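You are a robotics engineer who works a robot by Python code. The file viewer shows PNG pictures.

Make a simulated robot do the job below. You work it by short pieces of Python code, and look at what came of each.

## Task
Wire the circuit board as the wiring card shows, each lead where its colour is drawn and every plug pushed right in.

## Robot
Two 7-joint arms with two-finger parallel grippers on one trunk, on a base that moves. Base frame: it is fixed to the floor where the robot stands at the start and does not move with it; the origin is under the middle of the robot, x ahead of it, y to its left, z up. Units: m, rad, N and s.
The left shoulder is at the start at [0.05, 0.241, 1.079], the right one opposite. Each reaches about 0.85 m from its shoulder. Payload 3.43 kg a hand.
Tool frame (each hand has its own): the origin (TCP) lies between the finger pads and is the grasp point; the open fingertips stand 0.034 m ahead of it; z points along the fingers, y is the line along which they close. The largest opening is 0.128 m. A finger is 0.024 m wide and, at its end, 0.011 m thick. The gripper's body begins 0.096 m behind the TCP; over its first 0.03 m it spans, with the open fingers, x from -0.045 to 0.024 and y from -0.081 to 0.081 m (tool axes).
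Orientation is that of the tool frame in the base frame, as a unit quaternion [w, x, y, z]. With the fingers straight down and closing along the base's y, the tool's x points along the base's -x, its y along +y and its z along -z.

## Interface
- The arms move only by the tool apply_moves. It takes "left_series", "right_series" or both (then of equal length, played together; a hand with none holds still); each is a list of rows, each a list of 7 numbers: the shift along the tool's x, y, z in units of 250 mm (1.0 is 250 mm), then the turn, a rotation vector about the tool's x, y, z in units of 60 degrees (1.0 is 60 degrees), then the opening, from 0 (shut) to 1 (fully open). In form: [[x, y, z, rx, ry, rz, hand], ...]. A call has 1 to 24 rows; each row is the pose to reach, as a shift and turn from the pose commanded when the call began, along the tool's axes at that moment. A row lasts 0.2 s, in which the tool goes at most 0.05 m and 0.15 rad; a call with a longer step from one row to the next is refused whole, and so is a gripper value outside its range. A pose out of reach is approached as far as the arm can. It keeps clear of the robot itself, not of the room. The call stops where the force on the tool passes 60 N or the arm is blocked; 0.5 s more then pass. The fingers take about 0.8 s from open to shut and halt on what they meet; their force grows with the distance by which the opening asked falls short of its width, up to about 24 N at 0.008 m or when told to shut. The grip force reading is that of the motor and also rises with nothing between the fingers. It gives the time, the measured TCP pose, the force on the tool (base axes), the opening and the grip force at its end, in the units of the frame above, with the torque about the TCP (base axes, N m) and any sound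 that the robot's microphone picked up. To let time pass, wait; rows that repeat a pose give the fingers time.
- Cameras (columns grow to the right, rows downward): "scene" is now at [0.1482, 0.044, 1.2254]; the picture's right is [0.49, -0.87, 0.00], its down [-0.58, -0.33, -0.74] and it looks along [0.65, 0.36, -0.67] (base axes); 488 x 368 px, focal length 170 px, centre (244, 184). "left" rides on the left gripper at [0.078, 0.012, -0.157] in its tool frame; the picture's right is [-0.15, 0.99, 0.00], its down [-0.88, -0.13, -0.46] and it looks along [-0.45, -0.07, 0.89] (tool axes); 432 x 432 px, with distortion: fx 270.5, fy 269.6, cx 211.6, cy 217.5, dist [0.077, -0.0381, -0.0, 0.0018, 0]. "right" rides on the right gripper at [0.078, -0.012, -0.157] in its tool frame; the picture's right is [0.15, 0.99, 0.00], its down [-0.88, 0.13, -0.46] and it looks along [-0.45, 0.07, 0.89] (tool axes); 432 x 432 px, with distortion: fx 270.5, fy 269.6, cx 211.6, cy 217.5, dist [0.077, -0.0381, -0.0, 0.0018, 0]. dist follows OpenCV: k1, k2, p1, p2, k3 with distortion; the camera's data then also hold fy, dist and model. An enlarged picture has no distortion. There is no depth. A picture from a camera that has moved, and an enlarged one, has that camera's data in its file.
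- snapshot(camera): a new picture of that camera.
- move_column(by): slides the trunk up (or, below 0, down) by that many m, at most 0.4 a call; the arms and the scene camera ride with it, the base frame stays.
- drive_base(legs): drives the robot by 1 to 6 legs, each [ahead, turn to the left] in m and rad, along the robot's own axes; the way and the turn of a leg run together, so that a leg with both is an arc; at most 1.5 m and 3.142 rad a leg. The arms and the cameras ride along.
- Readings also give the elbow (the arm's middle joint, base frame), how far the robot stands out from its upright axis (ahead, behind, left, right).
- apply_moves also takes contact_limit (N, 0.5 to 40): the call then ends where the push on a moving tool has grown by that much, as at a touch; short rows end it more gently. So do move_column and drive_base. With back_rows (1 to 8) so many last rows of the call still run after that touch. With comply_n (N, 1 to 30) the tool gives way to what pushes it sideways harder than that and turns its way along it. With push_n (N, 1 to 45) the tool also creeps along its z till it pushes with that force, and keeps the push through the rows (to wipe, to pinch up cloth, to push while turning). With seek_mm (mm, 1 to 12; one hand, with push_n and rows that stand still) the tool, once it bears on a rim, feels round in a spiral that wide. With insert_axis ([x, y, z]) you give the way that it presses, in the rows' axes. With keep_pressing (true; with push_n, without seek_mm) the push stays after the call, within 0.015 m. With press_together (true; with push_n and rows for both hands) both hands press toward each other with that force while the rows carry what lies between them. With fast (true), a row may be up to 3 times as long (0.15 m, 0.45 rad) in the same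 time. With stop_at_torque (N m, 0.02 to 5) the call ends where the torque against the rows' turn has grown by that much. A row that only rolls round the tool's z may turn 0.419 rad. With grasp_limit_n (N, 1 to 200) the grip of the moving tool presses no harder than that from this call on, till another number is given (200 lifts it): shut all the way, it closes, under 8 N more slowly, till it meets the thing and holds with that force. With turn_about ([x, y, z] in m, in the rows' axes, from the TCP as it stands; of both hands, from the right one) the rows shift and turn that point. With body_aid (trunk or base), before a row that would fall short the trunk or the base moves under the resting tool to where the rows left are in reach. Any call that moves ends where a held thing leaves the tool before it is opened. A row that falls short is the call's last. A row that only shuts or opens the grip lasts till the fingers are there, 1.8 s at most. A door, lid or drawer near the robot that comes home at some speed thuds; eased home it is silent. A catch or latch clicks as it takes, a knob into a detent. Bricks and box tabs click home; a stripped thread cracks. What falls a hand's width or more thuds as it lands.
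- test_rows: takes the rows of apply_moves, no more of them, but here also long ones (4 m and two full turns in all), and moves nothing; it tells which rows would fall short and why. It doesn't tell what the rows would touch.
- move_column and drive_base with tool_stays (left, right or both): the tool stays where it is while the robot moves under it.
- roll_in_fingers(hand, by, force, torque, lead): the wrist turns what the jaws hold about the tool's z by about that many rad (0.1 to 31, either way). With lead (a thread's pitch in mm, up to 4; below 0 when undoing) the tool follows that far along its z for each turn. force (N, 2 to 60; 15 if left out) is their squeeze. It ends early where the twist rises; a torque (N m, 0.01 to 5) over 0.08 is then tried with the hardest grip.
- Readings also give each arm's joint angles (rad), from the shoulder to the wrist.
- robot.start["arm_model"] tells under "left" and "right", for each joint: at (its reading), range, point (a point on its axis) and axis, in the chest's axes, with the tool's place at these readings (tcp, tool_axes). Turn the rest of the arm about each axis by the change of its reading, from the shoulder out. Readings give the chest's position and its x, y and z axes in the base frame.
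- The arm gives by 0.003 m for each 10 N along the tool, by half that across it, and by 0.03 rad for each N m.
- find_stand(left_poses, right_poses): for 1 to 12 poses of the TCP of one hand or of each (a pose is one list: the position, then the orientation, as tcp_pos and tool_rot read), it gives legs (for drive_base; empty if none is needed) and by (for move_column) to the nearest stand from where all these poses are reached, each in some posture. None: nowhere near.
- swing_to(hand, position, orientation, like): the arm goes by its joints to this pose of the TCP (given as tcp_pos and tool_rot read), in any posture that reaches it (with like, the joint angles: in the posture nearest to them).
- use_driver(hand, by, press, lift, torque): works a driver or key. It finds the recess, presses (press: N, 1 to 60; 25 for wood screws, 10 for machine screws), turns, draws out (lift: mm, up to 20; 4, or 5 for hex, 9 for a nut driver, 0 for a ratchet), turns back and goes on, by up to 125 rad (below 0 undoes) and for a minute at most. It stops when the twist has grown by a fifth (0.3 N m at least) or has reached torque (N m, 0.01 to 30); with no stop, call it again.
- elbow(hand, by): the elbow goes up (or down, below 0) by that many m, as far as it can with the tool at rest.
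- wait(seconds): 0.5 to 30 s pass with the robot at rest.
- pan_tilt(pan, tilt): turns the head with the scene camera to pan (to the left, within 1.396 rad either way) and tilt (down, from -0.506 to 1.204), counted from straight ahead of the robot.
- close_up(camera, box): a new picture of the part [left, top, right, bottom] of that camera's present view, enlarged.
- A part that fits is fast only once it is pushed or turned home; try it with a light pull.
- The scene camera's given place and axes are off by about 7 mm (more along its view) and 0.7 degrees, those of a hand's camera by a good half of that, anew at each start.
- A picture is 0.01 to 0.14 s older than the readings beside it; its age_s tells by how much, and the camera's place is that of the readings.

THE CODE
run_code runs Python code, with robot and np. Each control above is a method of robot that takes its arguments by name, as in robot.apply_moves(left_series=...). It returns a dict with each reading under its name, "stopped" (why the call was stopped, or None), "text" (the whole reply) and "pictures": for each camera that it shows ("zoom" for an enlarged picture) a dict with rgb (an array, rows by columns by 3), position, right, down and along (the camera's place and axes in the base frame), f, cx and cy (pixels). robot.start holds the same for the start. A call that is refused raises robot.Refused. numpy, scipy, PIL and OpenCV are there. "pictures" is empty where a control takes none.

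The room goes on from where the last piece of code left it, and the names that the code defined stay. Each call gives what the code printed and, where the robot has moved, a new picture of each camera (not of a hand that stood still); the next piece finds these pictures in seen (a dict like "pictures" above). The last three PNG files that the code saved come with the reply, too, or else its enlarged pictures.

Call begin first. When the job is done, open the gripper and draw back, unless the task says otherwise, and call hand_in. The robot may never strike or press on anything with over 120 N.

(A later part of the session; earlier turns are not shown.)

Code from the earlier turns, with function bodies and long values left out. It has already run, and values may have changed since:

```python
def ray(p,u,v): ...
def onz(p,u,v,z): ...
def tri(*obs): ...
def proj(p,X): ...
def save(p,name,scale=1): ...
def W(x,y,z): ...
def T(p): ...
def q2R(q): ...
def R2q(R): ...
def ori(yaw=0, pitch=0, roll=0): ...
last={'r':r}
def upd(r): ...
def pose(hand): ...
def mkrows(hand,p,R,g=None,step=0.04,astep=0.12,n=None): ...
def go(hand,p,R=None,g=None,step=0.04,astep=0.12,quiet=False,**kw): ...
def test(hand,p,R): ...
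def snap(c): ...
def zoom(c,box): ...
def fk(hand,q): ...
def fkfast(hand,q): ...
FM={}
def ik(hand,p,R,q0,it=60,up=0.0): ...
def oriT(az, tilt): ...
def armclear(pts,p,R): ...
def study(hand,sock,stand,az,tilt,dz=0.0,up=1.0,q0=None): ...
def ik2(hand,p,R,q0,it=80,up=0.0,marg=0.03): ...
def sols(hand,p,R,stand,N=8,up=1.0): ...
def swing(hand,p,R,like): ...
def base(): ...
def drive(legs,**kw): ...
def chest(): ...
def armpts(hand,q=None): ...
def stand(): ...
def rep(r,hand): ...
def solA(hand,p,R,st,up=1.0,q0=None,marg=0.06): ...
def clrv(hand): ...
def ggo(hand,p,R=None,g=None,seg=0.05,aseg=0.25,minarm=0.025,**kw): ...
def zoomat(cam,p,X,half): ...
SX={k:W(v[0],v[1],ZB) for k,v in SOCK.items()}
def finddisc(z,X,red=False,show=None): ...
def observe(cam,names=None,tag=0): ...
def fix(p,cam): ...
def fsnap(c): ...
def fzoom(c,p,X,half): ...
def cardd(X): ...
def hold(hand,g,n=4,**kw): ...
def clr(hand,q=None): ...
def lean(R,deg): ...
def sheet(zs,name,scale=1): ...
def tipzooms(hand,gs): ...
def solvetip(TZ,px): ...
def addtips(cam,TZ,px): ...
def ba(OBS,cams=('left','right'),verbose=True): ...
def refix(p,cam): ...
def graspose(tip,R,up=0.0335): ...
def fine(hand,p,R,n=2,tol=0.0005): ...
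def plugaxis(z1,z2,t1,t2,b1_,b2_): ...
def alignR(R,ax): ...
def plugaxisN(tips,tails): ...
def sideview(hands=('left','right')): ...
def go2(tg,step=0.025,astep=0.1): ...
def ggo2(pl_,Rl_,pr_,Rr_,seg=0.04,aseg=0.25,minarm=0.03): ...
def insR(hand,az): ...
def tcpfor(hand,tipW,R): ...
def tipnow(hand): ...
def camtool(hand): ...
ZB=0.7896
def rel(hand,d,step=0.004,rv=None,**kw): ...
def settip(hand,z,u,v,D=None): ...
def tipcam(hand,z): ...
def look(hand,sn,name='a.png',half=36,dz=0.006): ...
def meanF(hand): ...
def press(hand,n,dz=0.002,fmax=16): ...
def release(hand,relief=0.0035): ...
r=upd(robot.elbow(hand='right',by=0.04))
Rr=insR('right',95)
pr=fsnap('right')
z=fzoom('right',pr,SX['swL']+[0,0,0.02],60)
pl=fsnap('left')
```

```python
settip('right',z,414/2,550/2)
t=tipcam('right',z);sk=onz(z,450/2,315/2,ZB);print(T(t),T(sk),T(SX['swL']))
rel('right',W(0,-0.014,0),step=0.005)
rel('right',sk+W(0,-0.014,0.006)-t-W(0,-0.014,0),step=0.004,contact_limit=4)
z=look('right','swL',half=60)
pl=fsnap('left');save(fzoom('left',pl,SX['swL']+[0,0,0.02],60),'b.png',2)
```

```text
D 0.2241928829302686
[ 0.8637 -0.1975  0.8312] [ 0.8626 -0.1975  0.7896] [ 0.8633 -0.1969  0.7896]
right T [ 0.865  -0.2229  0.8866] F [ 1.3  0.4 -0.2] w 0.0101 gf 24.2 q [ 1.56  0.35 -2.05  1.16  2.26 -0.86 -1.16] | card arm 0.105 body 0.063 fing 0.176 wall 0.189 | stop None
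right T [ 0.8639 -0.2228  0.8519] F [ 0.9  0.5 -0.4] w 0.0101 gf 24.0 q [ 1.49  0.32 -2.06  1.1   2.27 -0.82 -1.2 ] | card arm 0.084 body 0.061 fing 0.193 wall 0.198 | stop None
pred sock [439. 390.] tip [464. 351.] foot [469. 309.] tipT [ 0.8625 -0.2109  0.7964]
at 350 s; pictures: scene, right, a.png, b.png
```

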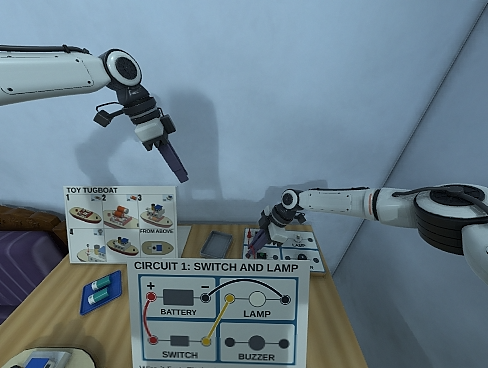

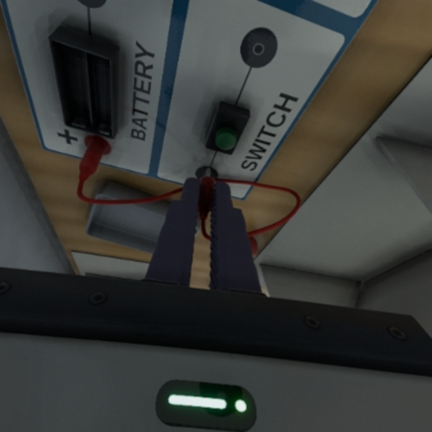

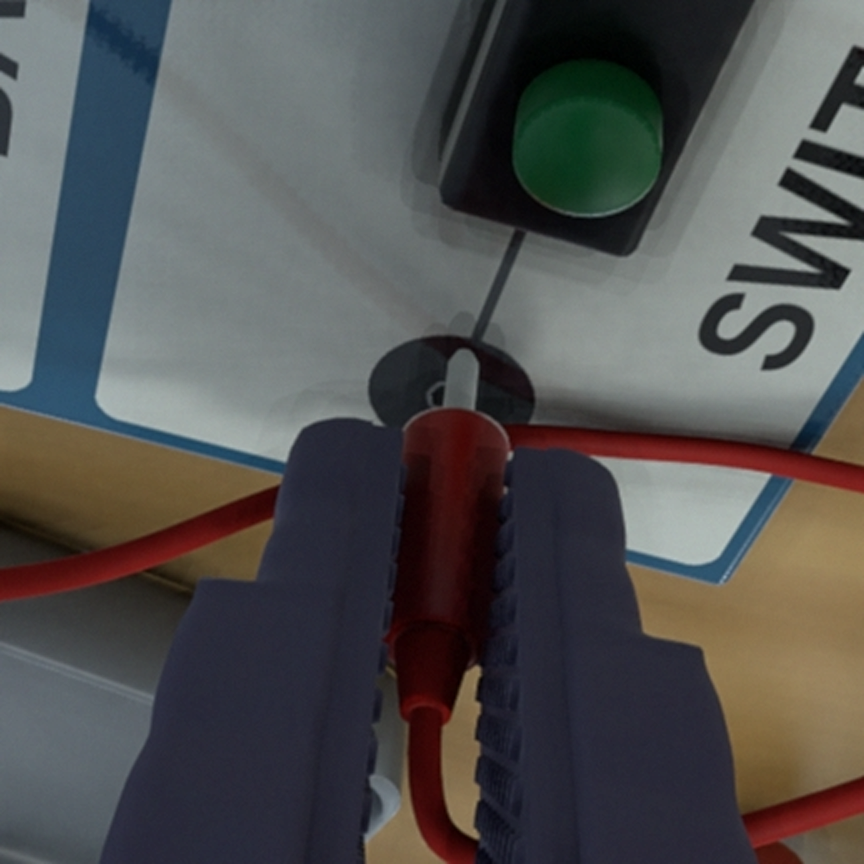

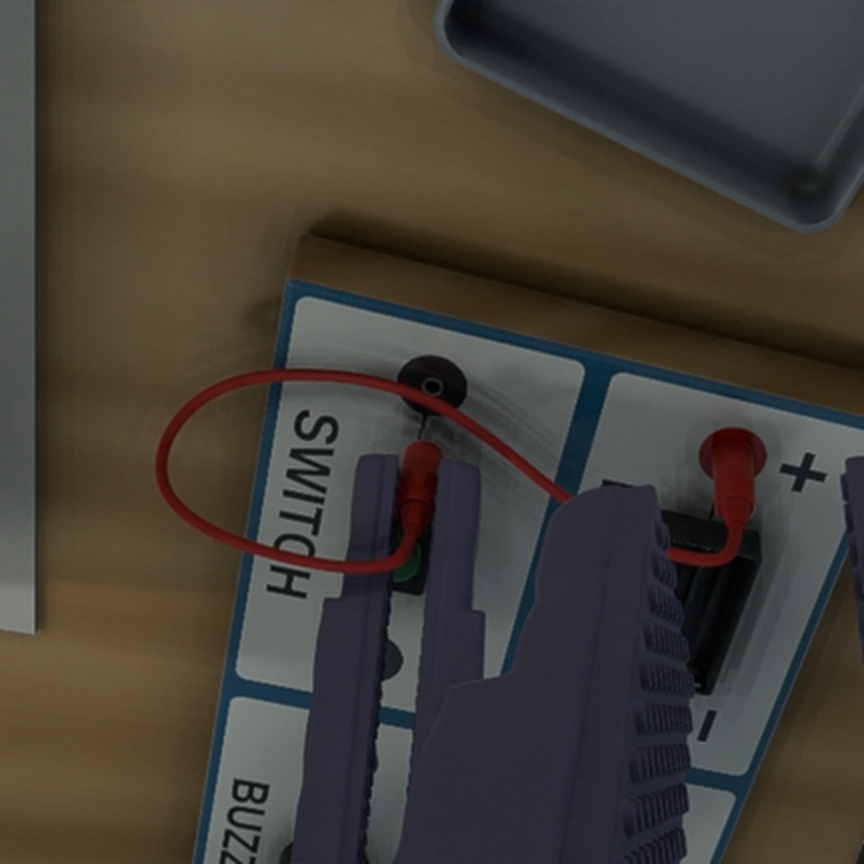

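```python
rel('right',[0,0,-0.003],step=0.002,contact_limit=3)
rel('right',W(0,0.045,0),step=0.003,contact_limit=4)
pl=fsnap('left');za=fzoom('left',pl,SX['swL']+[0,0,0.02],60)
rel('right',W(0,-0.031,0.001),step=0.003,contact_limit=4)
z=look('right','swL',half=50)
pl=fsnap('left');zb=fzoom('left',pl,SX['swL']+[0,0,0.02],60);sheet([za,zb],'b.png',1.6)
```

```text
right T [ 0.8642 -0.2224  0.8481] F [-0.1 -0.1  0. ] w 0.0101 gf 23.8 q [ 1.48  0.31 -2.06  1.09  2.26 -0.82 -1.2 ] | card arm 0.081 body 0.061 fing 0.194 wall 0.200 | stop None
right T [ 0.8636 -0.178   0.8468] F [ 0.5 -0.1 -0.1] w 0.0101 gf 23.8 q [ 1.46  0.21 -2.04  1.03  2.24 -0.82 -1.14] | card arm 0.069 body 0.062 fing 0.194 wall 0.231 | stop None
right T [ 0.8635 -0.208   0.8479] F [1.1 0.6 0. ] w 0.0101 gf 23.9 q [ 1.48  0.29 -2.05  1.08  2.24 -0.82 -1.18] | card arm 0.078 body 0.061 fing 0.194 wall 0.207 | stop None
pred sock [434. 381.] tip [436. 413.] foot [440. 384.] tipT [ 0.8627 -0.1967  0.7936]
at 356 s; pictures: scene, right, a.png, b.png
```

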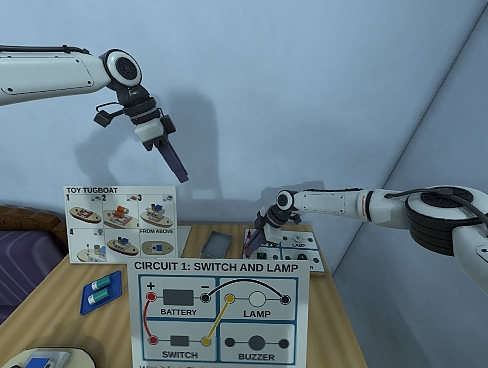

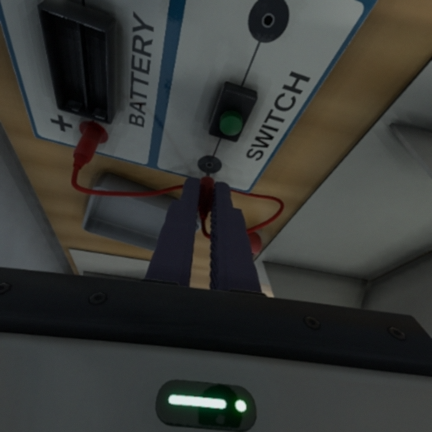

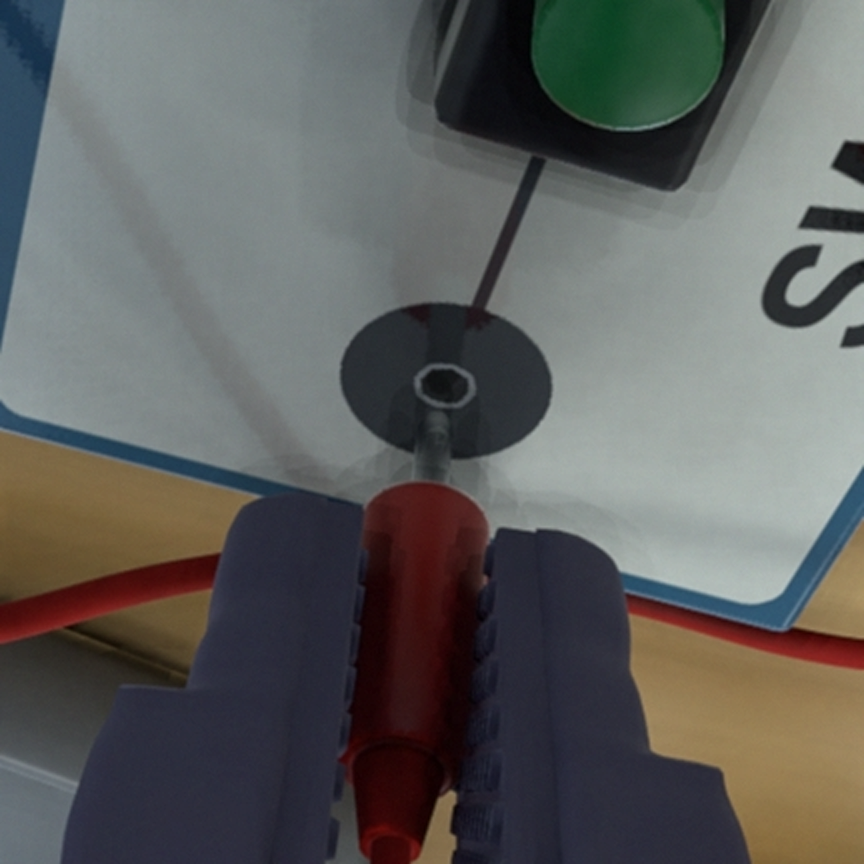

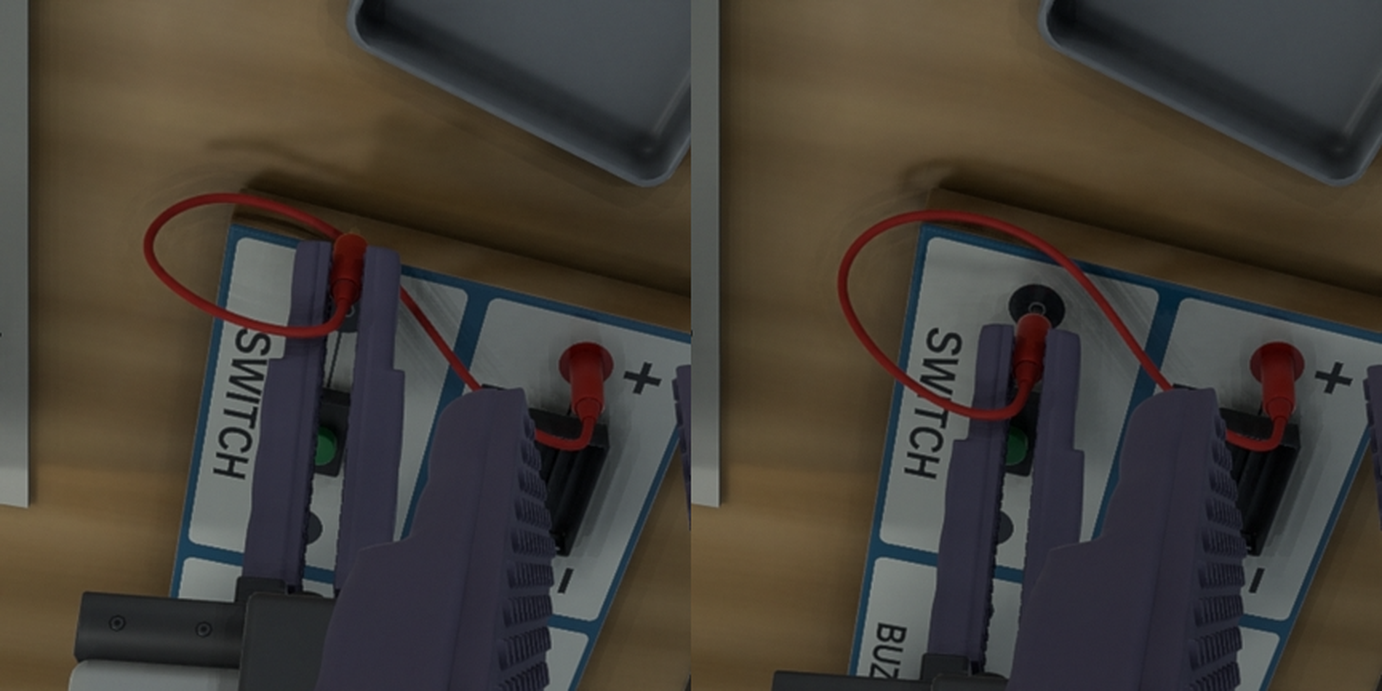

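```python
def align(hand,z,u,v):
    t=tipcam(hand,z);sk=onz(z,u/2,v/2,ZB);d=sk-t;d[2]=0;print('corr mm',(T(d)*1000).round(2),'height',round((t[2]-ZB)*1000,1))
    if np.linalg.norm(d)>0.0002: rel(hand,d,step=0.002)
    return t[2]-ZB
hh=align('right',z,445,385)
rel('right',[0,0,-(hh+0.004)],step=0.001,contact_limit=4)
z=look('right','swL')
```

```text
corr mm [-0.54  0.06  0.  ] height 4.0
right T [ 0.8625 -0.2094  0.8484] F [-0.4  0.1 -0.3] w 0.0101 gf 24.2 q [ 1.48  0.29 -2.05  1.09  2.24 -0.82 -1.17] | card arm 0.077 body 0.060 fing 0.192 wall 0.207 | stop None
right T [ 0.8632 -0.2084  0.8454] F [0.  0.  0.3] w 0.0101 gf 23.6 q [ 1.47  0.29 -2.04  1.08  2.24 -0.82 -1.18] | card arm 0.076 body 0.061 fing 0.194 wall 0.208 | stop stopped in row 6 (right hand): the force on the tool changed by as much as was asked; the commanded pose now lies on the row's line, as far along as the tool got
pred sock [445. 361.] tip [462. 372.] foot [464. 358.] tipT [ 0.8621 -0.1976  0.791 ]
at 359 s; pictures: scene, a.png
```

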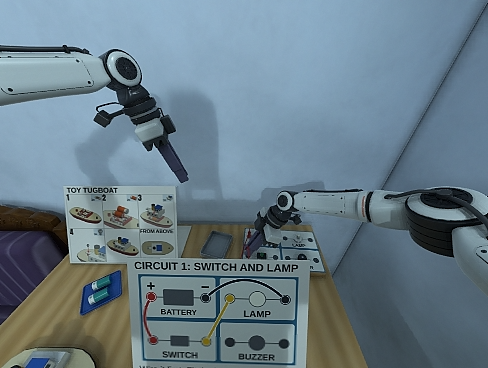

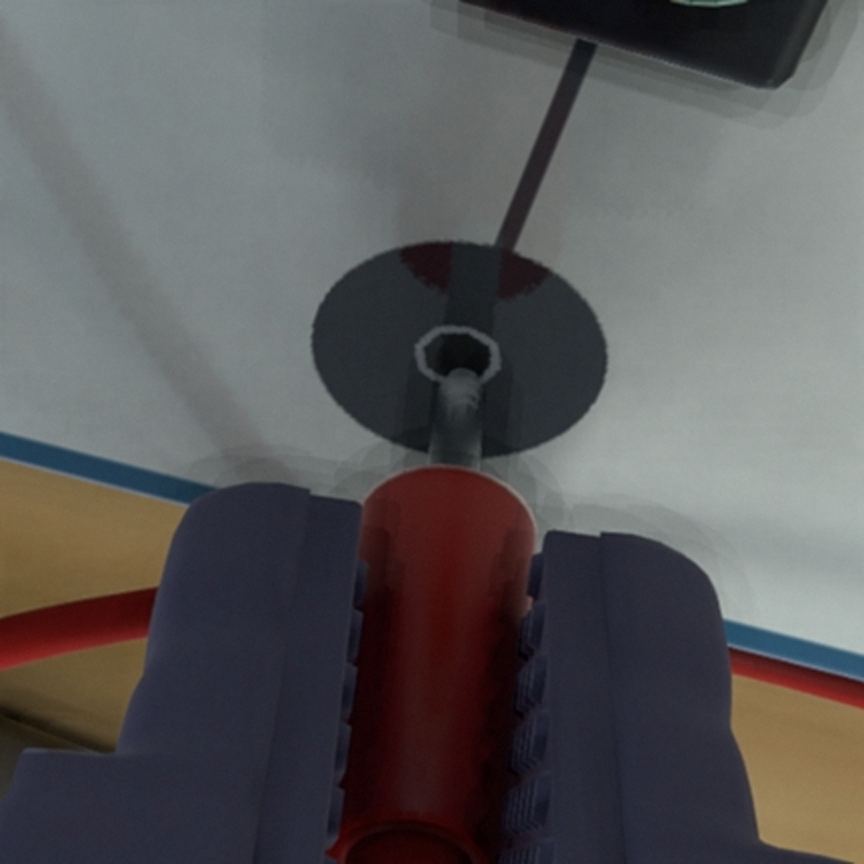

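```python
d=onz(z,457/2,354/2,ZB)-onz(z,462/2,375/2,ZB);print(T(d)*1000)
rel('right',[0,0,0.0012],step=0.002)
rel('right',d,step=0.001)
rel('right',[0,0,-0.006],step=0.001,contact_limit=4)
z=look('right','swL')
```

```text
[ 0.7265 -1.8402  0.    ]
right T [ 0.8633 -0.2092  0.8497] F [-0.4  0.1 -0.9] w 0.0101 gf 23.4 q [ 1.48  0.29 -2.04  1.09  2.24 -0.83 -1.17] | card arm 0.078 body 0.060 fing 0.192 wall 0.206 | stop None
right T [ 0.8638 -0.21    0.8495] F [ 0.1 -0.1 -0.9] w 0.0101 gf 24.3 q [ 1.47  0.29 -2.04  1.08  2.24 -0.83 -1.18] | card arm 0.079 body 0.061 fing 0.194 wall 0.206 | stop None
right T [ 0.8632 -0.2116  0.8434] F [-0.1 -0.3  0.2] w 0.0101 gf 23.9 q [ 1.46  0.29 -2.04  1.07  2.24 -0.83 -1.18] | card arm 0.075 body 0.063 fing 0.196 wall 0.207 | stop None
pred sock [445. 366.] tip [486. 336.] foot [485. 346.] tipT [ 0.8611 -0.1996  0.7887]
at 361 s; pictures: scene, a.png
```

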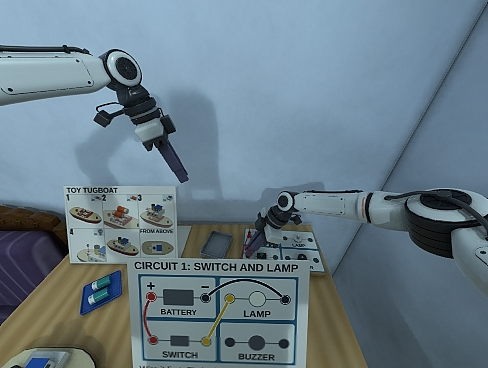

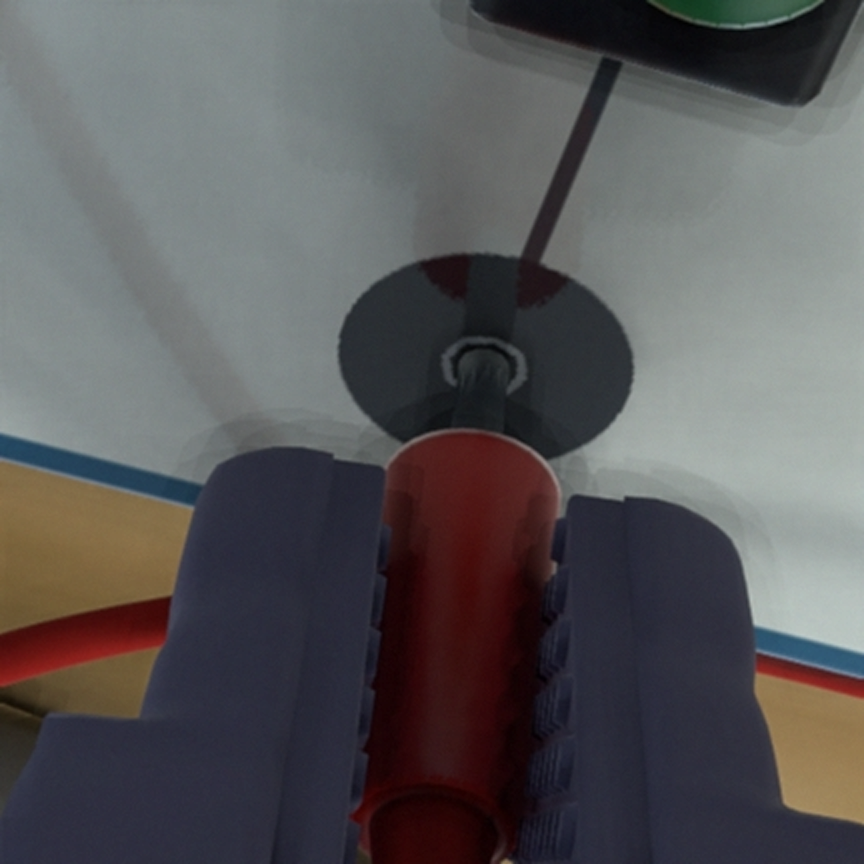

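```python
press('right',7,dz=0.002,fmax=11)
z=look('right','swL')
```

```text
tip depth 2.4 F [-0.4 -0.4  2.6] arm 0.074 None []
tip depth 4.4 F [-0.1 -2.3  2.3] arm 0.073 None []
tip depth 5.6 F [ 0.6 -0.4  3. ] arm 0.072 None []
tip depth 8.3 F [-0.6 -2.9  6.1] arm 0.072 None []
tip depth 8.8 F [-1.9 -2.9  7.4] arm 0.071 None []
tip depth 10.7 F [-1.5 -2.4  5.8] arm 0.070 None ['heard: snap']
tip depth 12.9 F [-1.4 -2.8  5.7] arm 0.069 None []
pred sock [439. 357.] tip [473. 193.] foot [457. 333.] tipT [ 0.8626 -0.1995  0.7767]
at 368 s; pictures: scene, right, a.png
```

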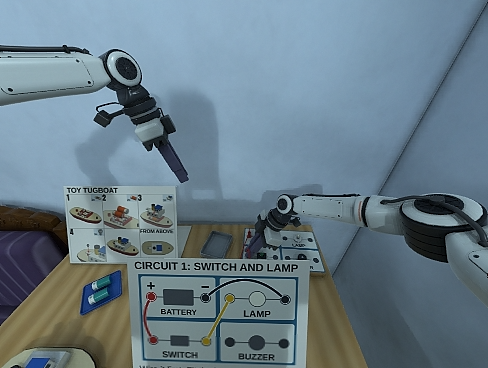

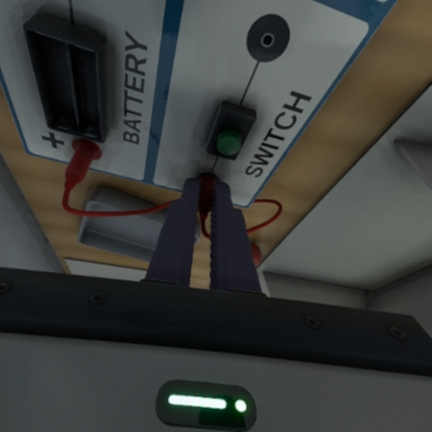

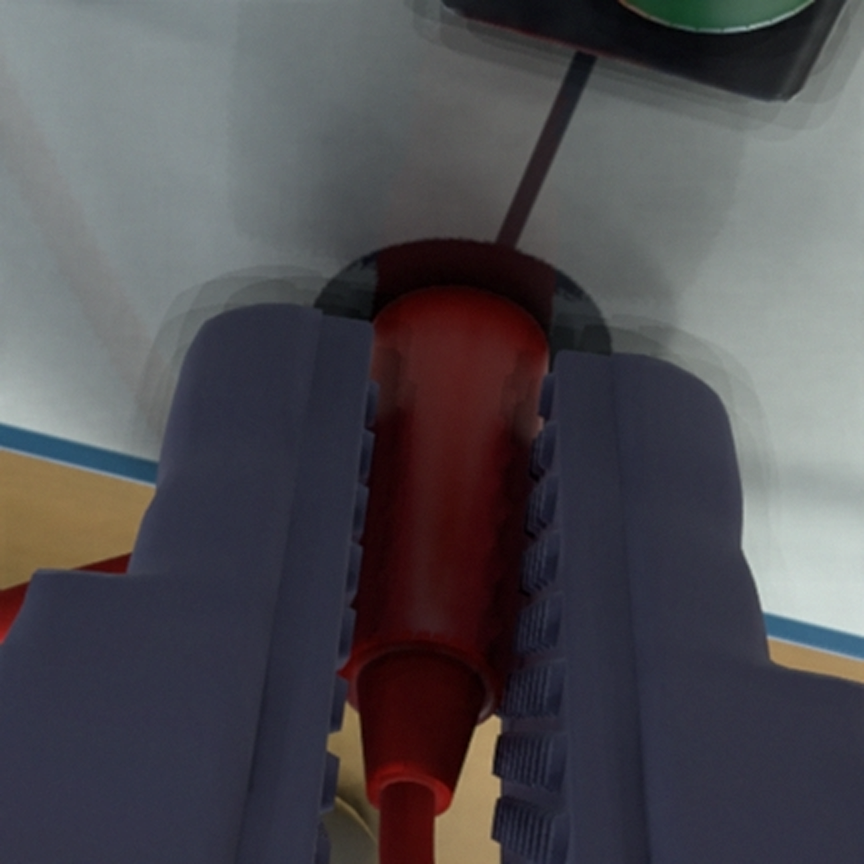

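```python
press('right',3,dz=0.0015,fmax=11)
def release(hand,relief=0.0035,b1=(0.012,0.012),b2=(0.018,0.035)):
    rel(hand,[0,0,relief],step=0.002)
    hold(hand,0.14,4)
    tp,Rt=pose(hand);b=-Rt[:,2].copy();b[2]=0;b/=np.linalg.norm(b)
    r=rel(hand,b*b1[0]+[0,0,b1[1]],step=0.003,contact_limit=5)
    if not r['stopped']: rel(hand,b*b2[0]+[0,0,b2[1]],step=0.004,contact_limit=5)
release('right')
def bright(z,k=1.4): return dict(z,rgb=np.clip(z['rgb']*k,0,255).astype(np.uint8))
pr=fsnap('right');za=fzoom('right',pr,SX['swL']+[0,0,0.025],60)
pl=fsnap('left');zb=fzoom('left',pl,SX['swL']+W(0.03,0,0.02),60);sheet([bright(za),bright(zb)],'b.png',1.6)
```

```text
tip depth 13.1 F [-1.7 -3.8  8.1] arm 0.069 None []
tip depth 12.4 F [-2.  -4.9 12.2] arm 0.069 None []
right T [ 0.8635 -0.2113  0.8312] F [-0.3 -3.6  5.5] w 0.0101 gf 23.7 q [ 1.42  0.28 -2.02  1.03  2.22 -0.83 -1.2 ] | card arm 0.070 body 0.069 fing 0.203 wall 0.209 | stop None
right T [ 0.8633 -0.211   0.8369] F [-0.3 -0.5  0.8] w 0.0179 gf 0.0 q [ 1.44  0.28 -2.02  1.05  2.22 -0.83 -1.19] | card arm 0.071 body 0.066 fing 0.197 wall 0.209 | stop None
right T [ 0.8658 -0.2212  0.844 ] F [-0.2  0.7  0.2] w 0.0179 gf 0.0 q [ 1.45  0.32 -2.01  1.08  2.21 -0.84 -1.19] | card arm 0.079 body 0.065 fing 0.194 wall 0.199 | stop None
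right T [ 0.865 -0.24   0.877] F [ 0.1 -0.1  0. ] w 0.0179 gf 0.0 q [ 1.52  0.38 -2.02  1.15  2.23 -0.87 -1.18] | card arm 0.104 body 0.062 fing 0.180 wall 0.179 | stop None
at 377 s; pictures: scene, right, b.png
```

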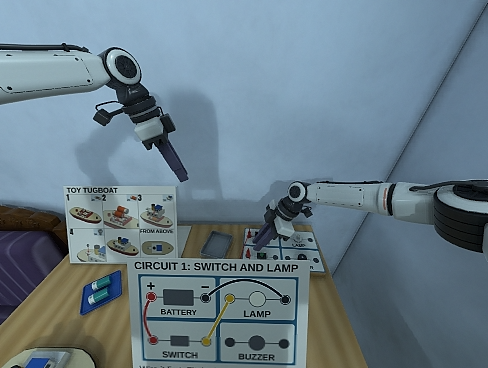

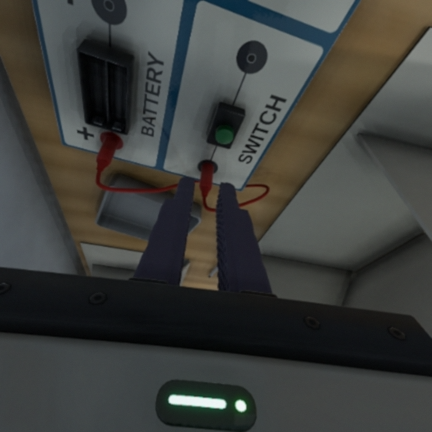

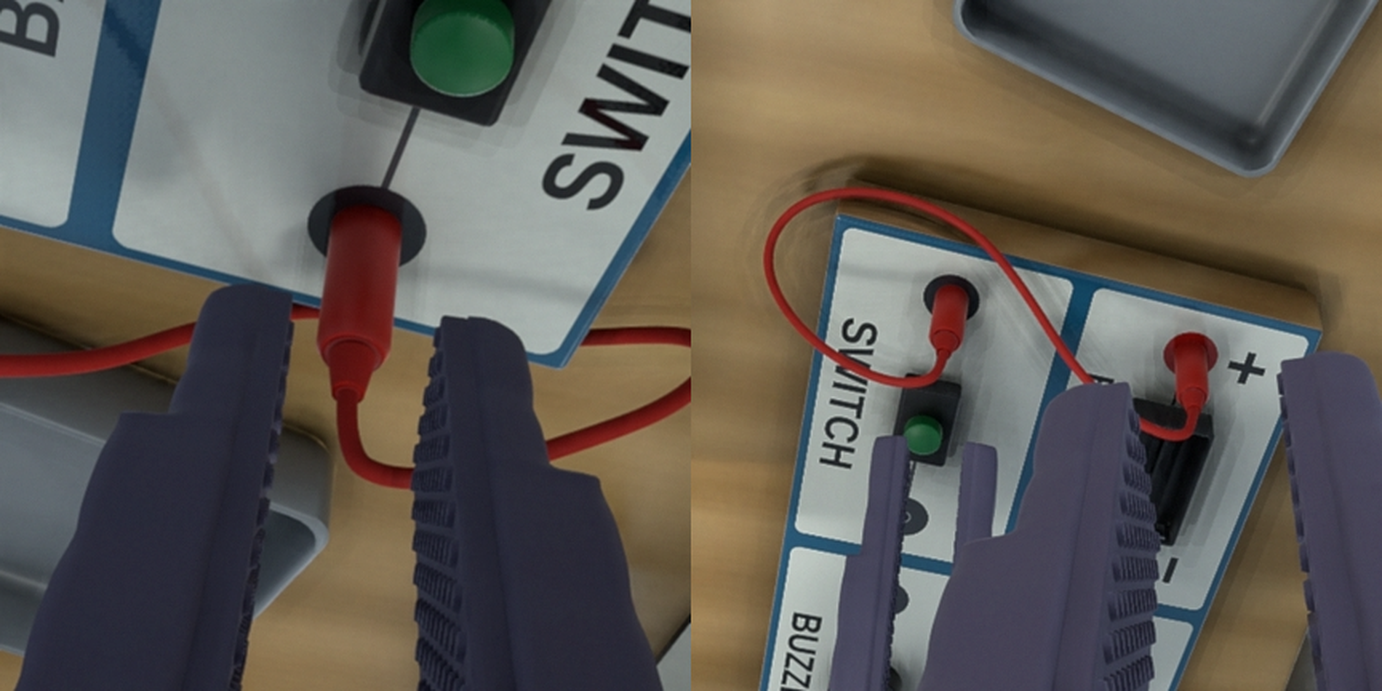

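```python
ggo('right',W(0.87,-0.30,1.0),ori(85,25),seg=0.04)
ggo('right',W(0.86,-0.33,1.2),ori(70,15))
ggo('left',W(0.80,0.05,1.22),ori(-65,20))
drive([[-0.135,0]]);print(stand())
r=upd(robot.elbow(hand='right',by=0.05));rep(r,'right')
ok=ggo('right',W(0.62,-0.38,1.13),ori(70,0),seg=0.03,g=0.4)
print(T(last['r']['right_elbow']))
```

```text
right T [ 0.8703 -0.2984  1.0003] F [-0.3 -0.4 -0.2] w 0.0179 gf 0.1 q [ 1.83  0.57 -2.05  1.39  2.22 -1.   -0.91] | card arm 0.197 body 0.076 fing 0.138 wall 0.125 | stop None
right T [ 0.8609 -0.3301  1.1996] F [0.4 0.2 0.7] w 0.0179 gf 0.1 q [ 2.24  0.51 -2.05  1.29  2.29 -1.41 -0.57] | card arm 0.338 body 0.259 fing 0.187 wall 0.143 | stop None
left T [0.8    0.0496 1.2192] F [-0.6 -0.   0.8] w 0.018 gf 0.0 q [ 2.34  0.88 -1.99  1.59  2.21 -1.46 -0.48] | card arm 0.331 body 0.272 fing 0.170 wall 0.823 | stop None
base (np.float64(0.1835), np.float64(-0.1849), np.float64(0.22), 1.232) None []
(np.float64(0.18282593457413418), np.float64(-0.18148630154117534), np.float64(0.10850752120514724), np.float64(1.232))
right T [ 0.7261 -0.3294  1.2019] F [-0.5 -0.4  0.3] w 0.0179 gf 0.0 q [ 2.43  0.37 -2.43  1.28  2.63 -1.28 -0.75] | card arm 0.353 body 0.261 fing 0.136 wall 0.180 | stop None
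right T [ 0.6192 -0.3807  1.13  ] F [-0.2  0.1  0.1] w 0.0509 gf 0.0 q [ 2.35  0.68 -2.16  1.8   2.13 -1.42 -0.32] | card arm 0.299 body 0.200 fing 0.094 wall 0.095 | stop None
[ 0.4175 -0.605   1.4021]
at 395 s; pictures: scene, right, left
```

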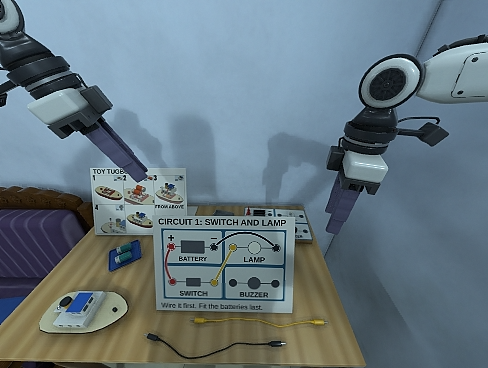

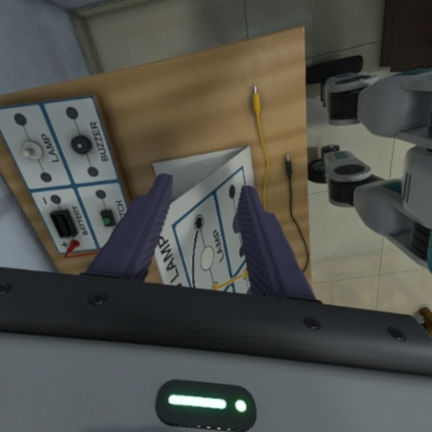

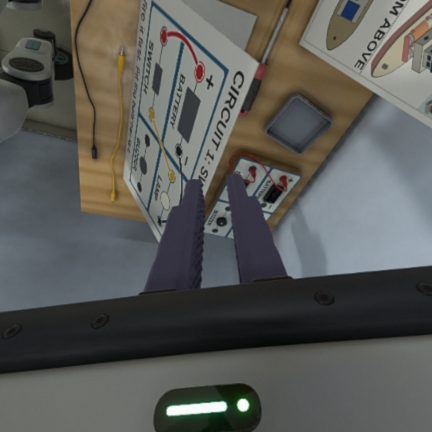

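```python
X=onz(fix(seen['right'],'right'),256,103,0.771);print(T(X))
ok=ggo('right',W(0.54,-0.42,1.0),ori(85,0),seg=0.03)
pa=fsnap('right');za=fzoom('right',pa,X,36)
ok=ok and ggo('right',W(0.52,-0.39,0.88),ori(90,0),seg=0.03)
pb=fsnap('right');zb=fzoom('right',pb,X,45);sheet([bright(za),bright(zb)],'a.png',1.5)
```

```text
[ 0.5323 -0.4023  0.771 ]
GUARD at 6 6
right T [ 0.5412 -0.4211  0.9996] F [0.6 0.1 0.1] w 0.0509 gf 0.0 q [ 2.09  1.   -2.15  2.22  1.71 -1.3  -0.36] | card arm 0.228 body 0.103 fing 0.112 wall 0.026 | stop None
at 400 s; pictures: scene, right, a.png
```

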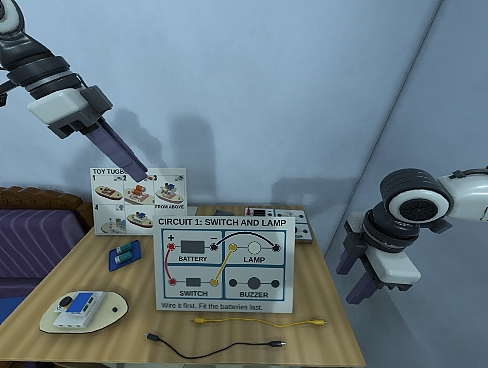

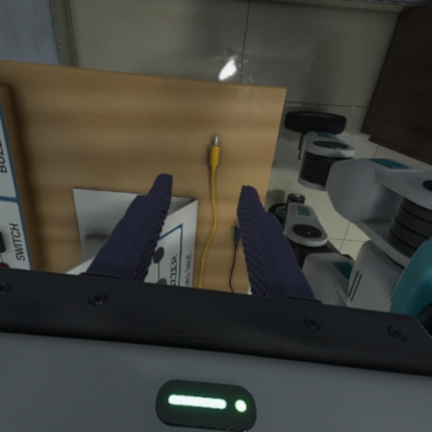

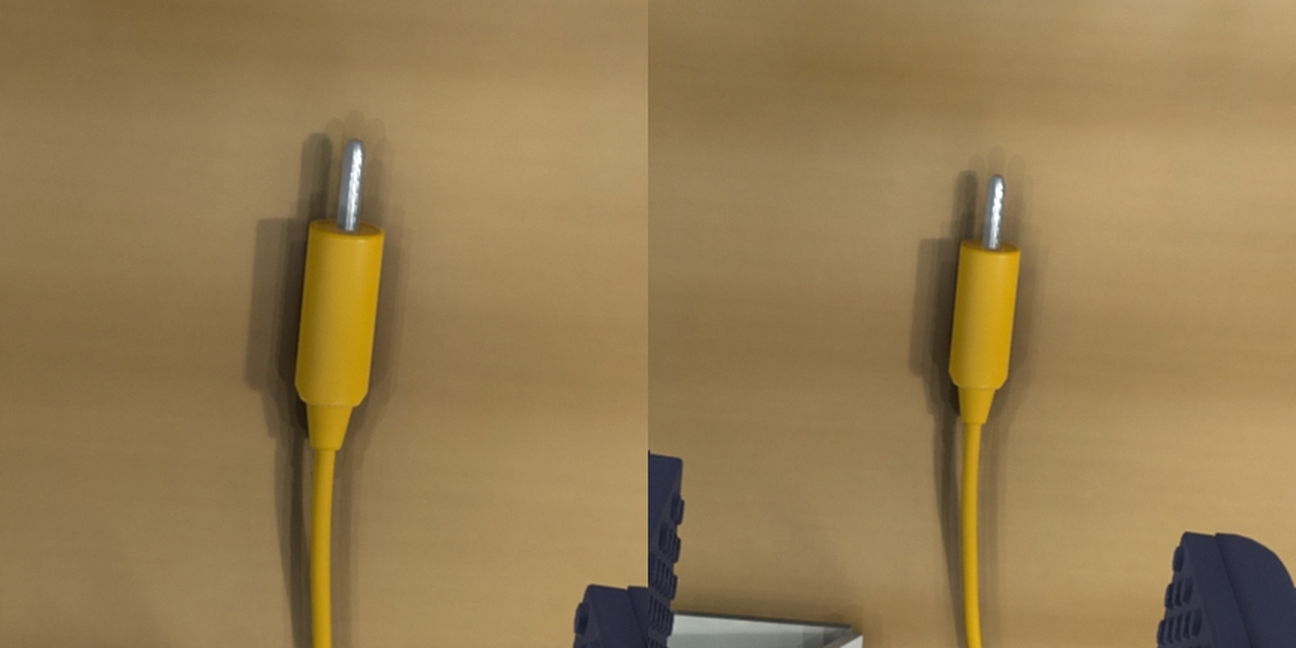

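```python
print(T(last['r']['right_elbow']))
st=stand();c,Rc=chest()
for zt in(1.0,0.9,0.8):
    R=oriT(90,0);p=np.array([0.532,-0.40,zt])
    for q3 in(-1.0,-1.4,-1.8,-2.2,-2.5):
        m=FM['right'];lo,hi=m['lo'].copy(),m['hi'].copy();m['lo'][2]=q3-0.031;m['hi'][2]=q3+0.031
        q,e,pts=ik2('right',Rc.T@(p-c),Rc.T@R,last['r']['right_joint angles']);m['lo'],m['hi']=lo,hi
        print(zt,q3,q.round(2),round(e,4),(Rc@pts[3]+c).round(3))
```

```text
[ 0.3993 -0.6743  1.3127]
1.0 -1.0 [ 1.08  0.93 -1.    2.25  1.45 -1.88 -0.35] 0.0 [ 0.414 -0.662  1.148]
1.0 -1.4 [ 1.43  1.01 -1.4   2.25  1.55 -1.66 -0.34] 0.0 [ 0.414 -0.675  1.21 ]
1.0 -1.8 [ 1.79  1.01 -1.8   2.25  1.63 -1.46 -0.34] 0.0 [ 0.413 -0.675  1.267]
1.0 -2.2 [ 2.14  0.91 -2.2   2.25  1.74 -1.24 -0.37] 0.0 [ 0.411 -0.659  1.33 ]
1.0 -2.5 [ 2.38  0.75 -2.5   2.25  1.87 -1.01 -0.43] 0.0 [ 0.407 -0.626  1.39 ]
0.9 -1.0 [ 0.77  0.91 -1.    2.2   1.13 -1.75 -0.46] 0.0001 [ 0.383 -0.658  1.092]
0.9 -1.4 [ 1.11  0.99 -1.4   2.2   1.24 -1.54 -0.38] 0.0001 [ 0.403 -0.671  1.152]
0.9 -1.8 [ 1.46  0.98 -1.8   2.2   1.33 -1.35 -0.32] 0.0 [ 0.421 -0.67   1.206]
0.9 -2.2 [ 1.8   0.89 -2.2   2.2   1.42 -1.12 -0.28] 0.0 [ 0.439 -0.654  1.268]
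0.9 -2.5 [ 2.04  0.73 -2.5   2.2   1.52 -0.89 -0.25] 0.0001 [ 0.455 -0.62   1.326]
0.8 -1.0 [ 0.52  0.84 -1.    2.03  0.87 -1.58 -0.59] 0.0 [ 0.353 -0.642  1.046]
0.8 -1.4 [ 0.85  0.92 -1.4   2.03  1.   -1.4  -0.45] 0.0 [ 0.39  -0.657  1.099]
0.8 -1.8 [ 1.18  0.91 -1.8   2.03  1.1  -1.21 -0.34] 0.0 [ 0.423 -0.656  1.149]
0.8 -2.2 [ 1.51  0.82 -2.2   2.03  1.19 -1.   -0.23] 0.0001 [ 0.458 -0.637  1.205]
0.8 -2.5 [ 1.73  0.65 -2.5   2.03  1.26 -0.77 -0.13] 0.0 [ 0.487 -0.601  1.255]
at 400 s; pictures: none, as the robot has not moved
```

```python
ggo('right',W(0.535,-0.40,0.99),ori(88,0),seg=0.03)
r=upd(robot.elbow(hand='right',by=0.06));rep(r,'right')
ok=ggo('right',W(0.525,-0.395,0.87),ori(90,0),seg=0.03,g=0.25)
pb=fsnap('right');zb=fzoom('right',pb,X,45);sheet([bright(za),bright(zb)],'a.png',1.5)
```

```text
right T [ 0.5348 -0.3994  0.9887] F [0.4 0.9 0.5] w 0.0509 gf 0.1 q [ 2.05  0.93 -2.14  2.24  1.69 -1.27 -0.32] | card arm 0.218 body 0.092 fing 0.098 wall 0.039 | stop None
right T [ 0.5348 -0.3988  0.9889] F [ 0.5 -0.2  0.3] w 0.0509 gf 0.1 q [ 2.31  0.77 -2.46  2.24  1.82 -1.03 -0.37] | card arm 0.218 body 0.093 fing 0.097 wall 0.072 | stop None
right T [ 0.525  -0.3971  0.8715] F [-0.8 -0.6 -0.4] w 0.032 gf 0.0 q [ 1.69  0.88 -2.18  2.18  1.32 -1.1  -0.23] | card arm 0.158 body 0.045 fing 0.064 wall 0.049 | stop None
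at 405 s; pictures: scene, right, a.png
```

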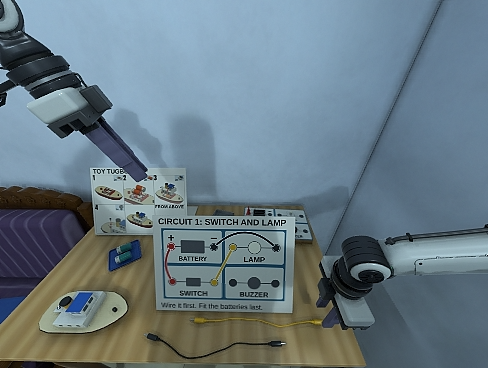

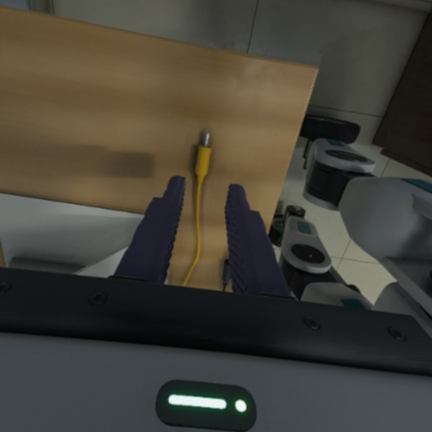

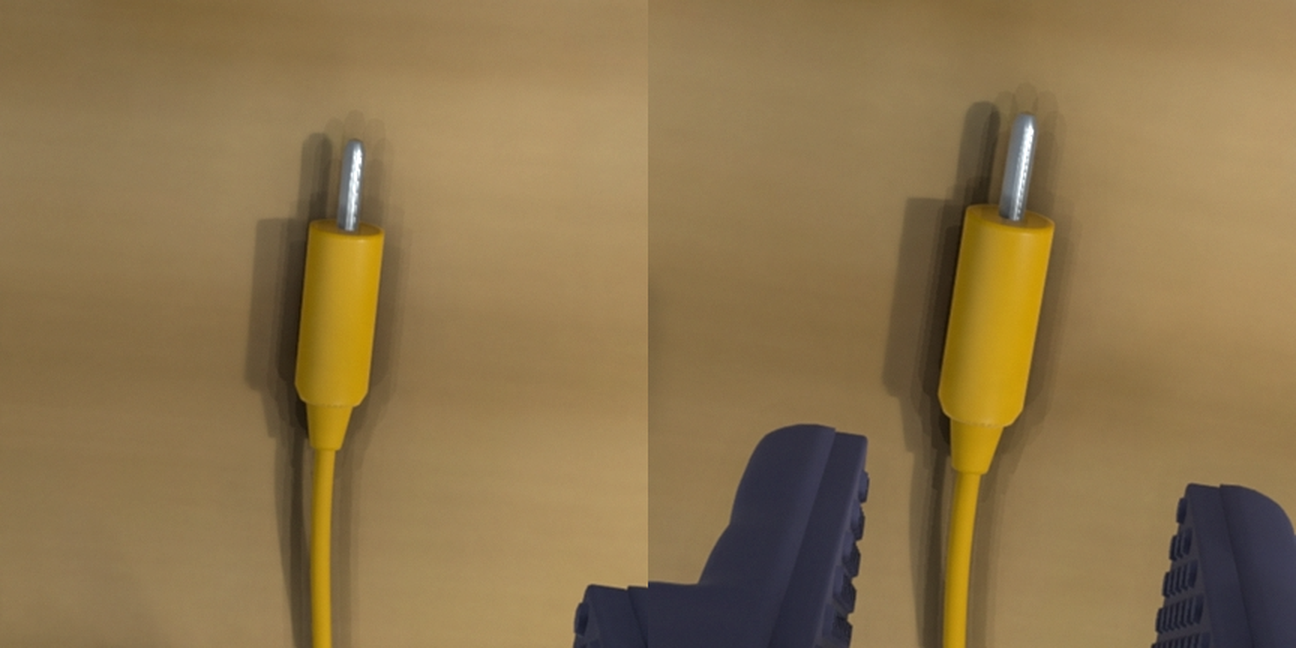

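```python
def tablegrasp(hand,z,tipuv,tailuv,cen):
    a=T(onz(z,*tipuv,0.772));b=T(onz(z,*tailuv,0.772));c_=T(onz(z,*cen,0.775));d=a-b
    yaw=np.degrees(np.arctan2(-d[1],-d[0]));print('centre',c_,'yaw',yaw,'L',np.linalg.norm(d))
    return c_,ori(yaw,0)
c_,Rg=tablegrasp('right',zb,(377/1.5,114/1.5),(322/1.5,472/1.5),(348/1.5,318/1.5))
ggo('right',W(c_[0],c_[1],0.825),Rg,seg=0.025)
r=go('right',W(c_[0],c_[1],0.8015),Rg,step=0.004,contact_limit=3)
pb=fsnap('right');zb=fzoom('right',pb,W(c_[0],c_[1],0.772),45);save(bright(zb),'a.png',1.5)
```

```text
centre [ 0.5289 -0.4047  0.775 ] yaw 89.07413472232925 L 0.04908907752876606
  OFF by 0.0041 0.001
right T [ 0.5288 -0.4051  0.8267] F [-0.3 -0.3 -0.6] w 0.032 gf 0.0 q [ 1.55  0.88 -2.16  2.09  1.22 -1.06 -0.25] | card arm 0.137 body 0.032 fing 0.061 wall 0.049 | stop None
right T [ 0.5298 -0.4062  0.8014] F [-0.1 -0.2 -0.9] w 0.032 gf 0.1 q [ 1.48  0.85 -2.17  2.04  1.17 -1.02 -0.23] | card arm 0.125 body 0.028 fing 0.059 wall 0.055 | stop None
at 408 s; pictures: scene, right, a.png
```

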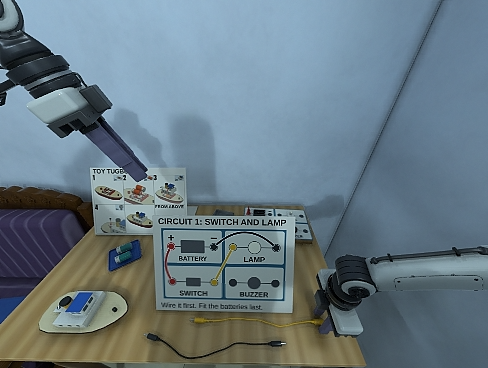

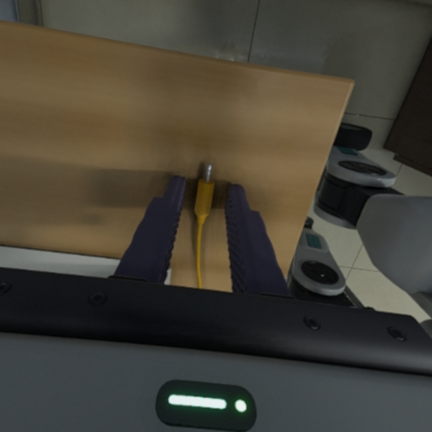

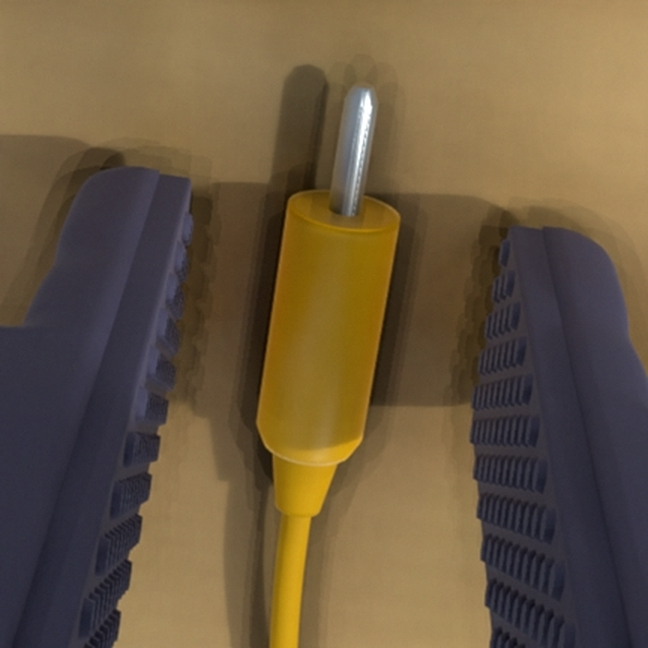

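```python
r=hold('right',0.0,5)
assert 0.008<r['right_width']<0.0125
ok=ggo('right',W(0.51,-0.39,0.89),Rg,seg=0.03)
ok=ok and ggo('right',W(0.51,-0.27,1.0),ori(90,0),seg=0.03)
ok=ok and ggo('right',W(0.52,-0.17,1.13),lean(ori(92,0),5),seg=0.04)
ok=ok and ggo('right',W(0.51,-0.17,1.30),lean(ori(92,0),15),seg=0.03)
ok=ok and ggo('left',W(0.53,0.03,1.05),ori(-85,25),g=0.4)
upd(robot.wait(seconds=3))
```

```text
right T [ 0.5322 -0.4049  0.8054] F [ 2.8 -0.6  9.4] w 0.0001 gf 18.6 q [ 1.49  0.85 -2.16  2.04  1.19 -1.02 -0.24] | card arm 0.124 body 0.027 fing 0.061 wall 0.055 | stop None
Traceback (most recent call last):
  File "code86", line 3, in <module>
    assert 0.008<r['right_width']<0.0125
           ^^^^^^^^^^^^^^^^^^^^^^^^^^^^^
AssertionError
at 410 s; pictures: scene, right
```

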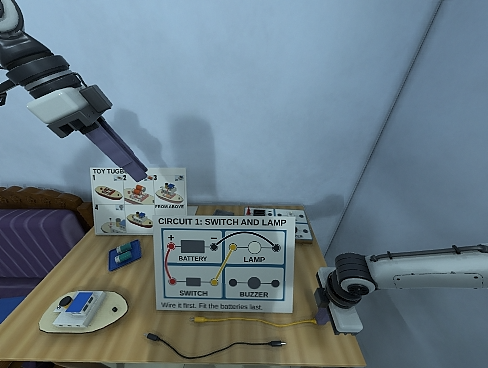

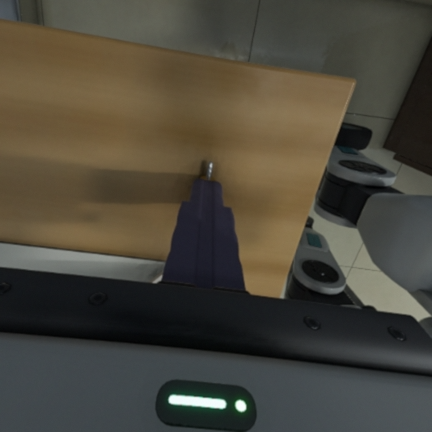

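```python
rel('right',[0,0,0.008],step=0.003)
hold('right',0.25,4)
pb=fsnap('right');za=fzoom('right',pb,W(c_[0],c_[1],0.768),45)
rel('right',[0,0,-0.022],step=0.002,contact_limit=3)
pb=fsnap('right');zb=fzoom('right',pb,W(c_[0],c_[1],0.768),45);sheet([bright(za),bright(zb)],'a.png',1.5)
```

```text
right T [ 0.529  -0.4055  0.8096] F [ 0.3 -0.1 -0.1] w 0.0001 gf 18.9 q [ 1.5   0.86 -2.16  2.05  1.2  -1.03 -0.25] | card arm 0.127 body 0.029 fing 0.063 wall 0.053 | stop None
right T [ 0.529  -0.4055  0.8095] F [ 1.3  0.4 -1.2] w 0.032 gf 0.0 q [ 1.5   0.86 -2.16  2.05  1.2  -1.03 -0.25] | card arm 0.127 body 0.029 fing 0.060 wall 0.053 | stop None
right T [ 0.5304 -0.4055  0.7931] F [-0.2 -0.5  1.2] w 0.032 gf 0.0 q [ 1.46  0.85 -2.17  2.02  1.17 -1.01 -0.24] | card arm 0.121 body 0.028 fing 0.060 wall 0.057 | stop stopped in row 10 (right hand): the force on the tool changed by as much as was asked; the commanded pose now lies on the row's line, as far along as the tool got
at 415 s; pictures: scene, right, a.png
```

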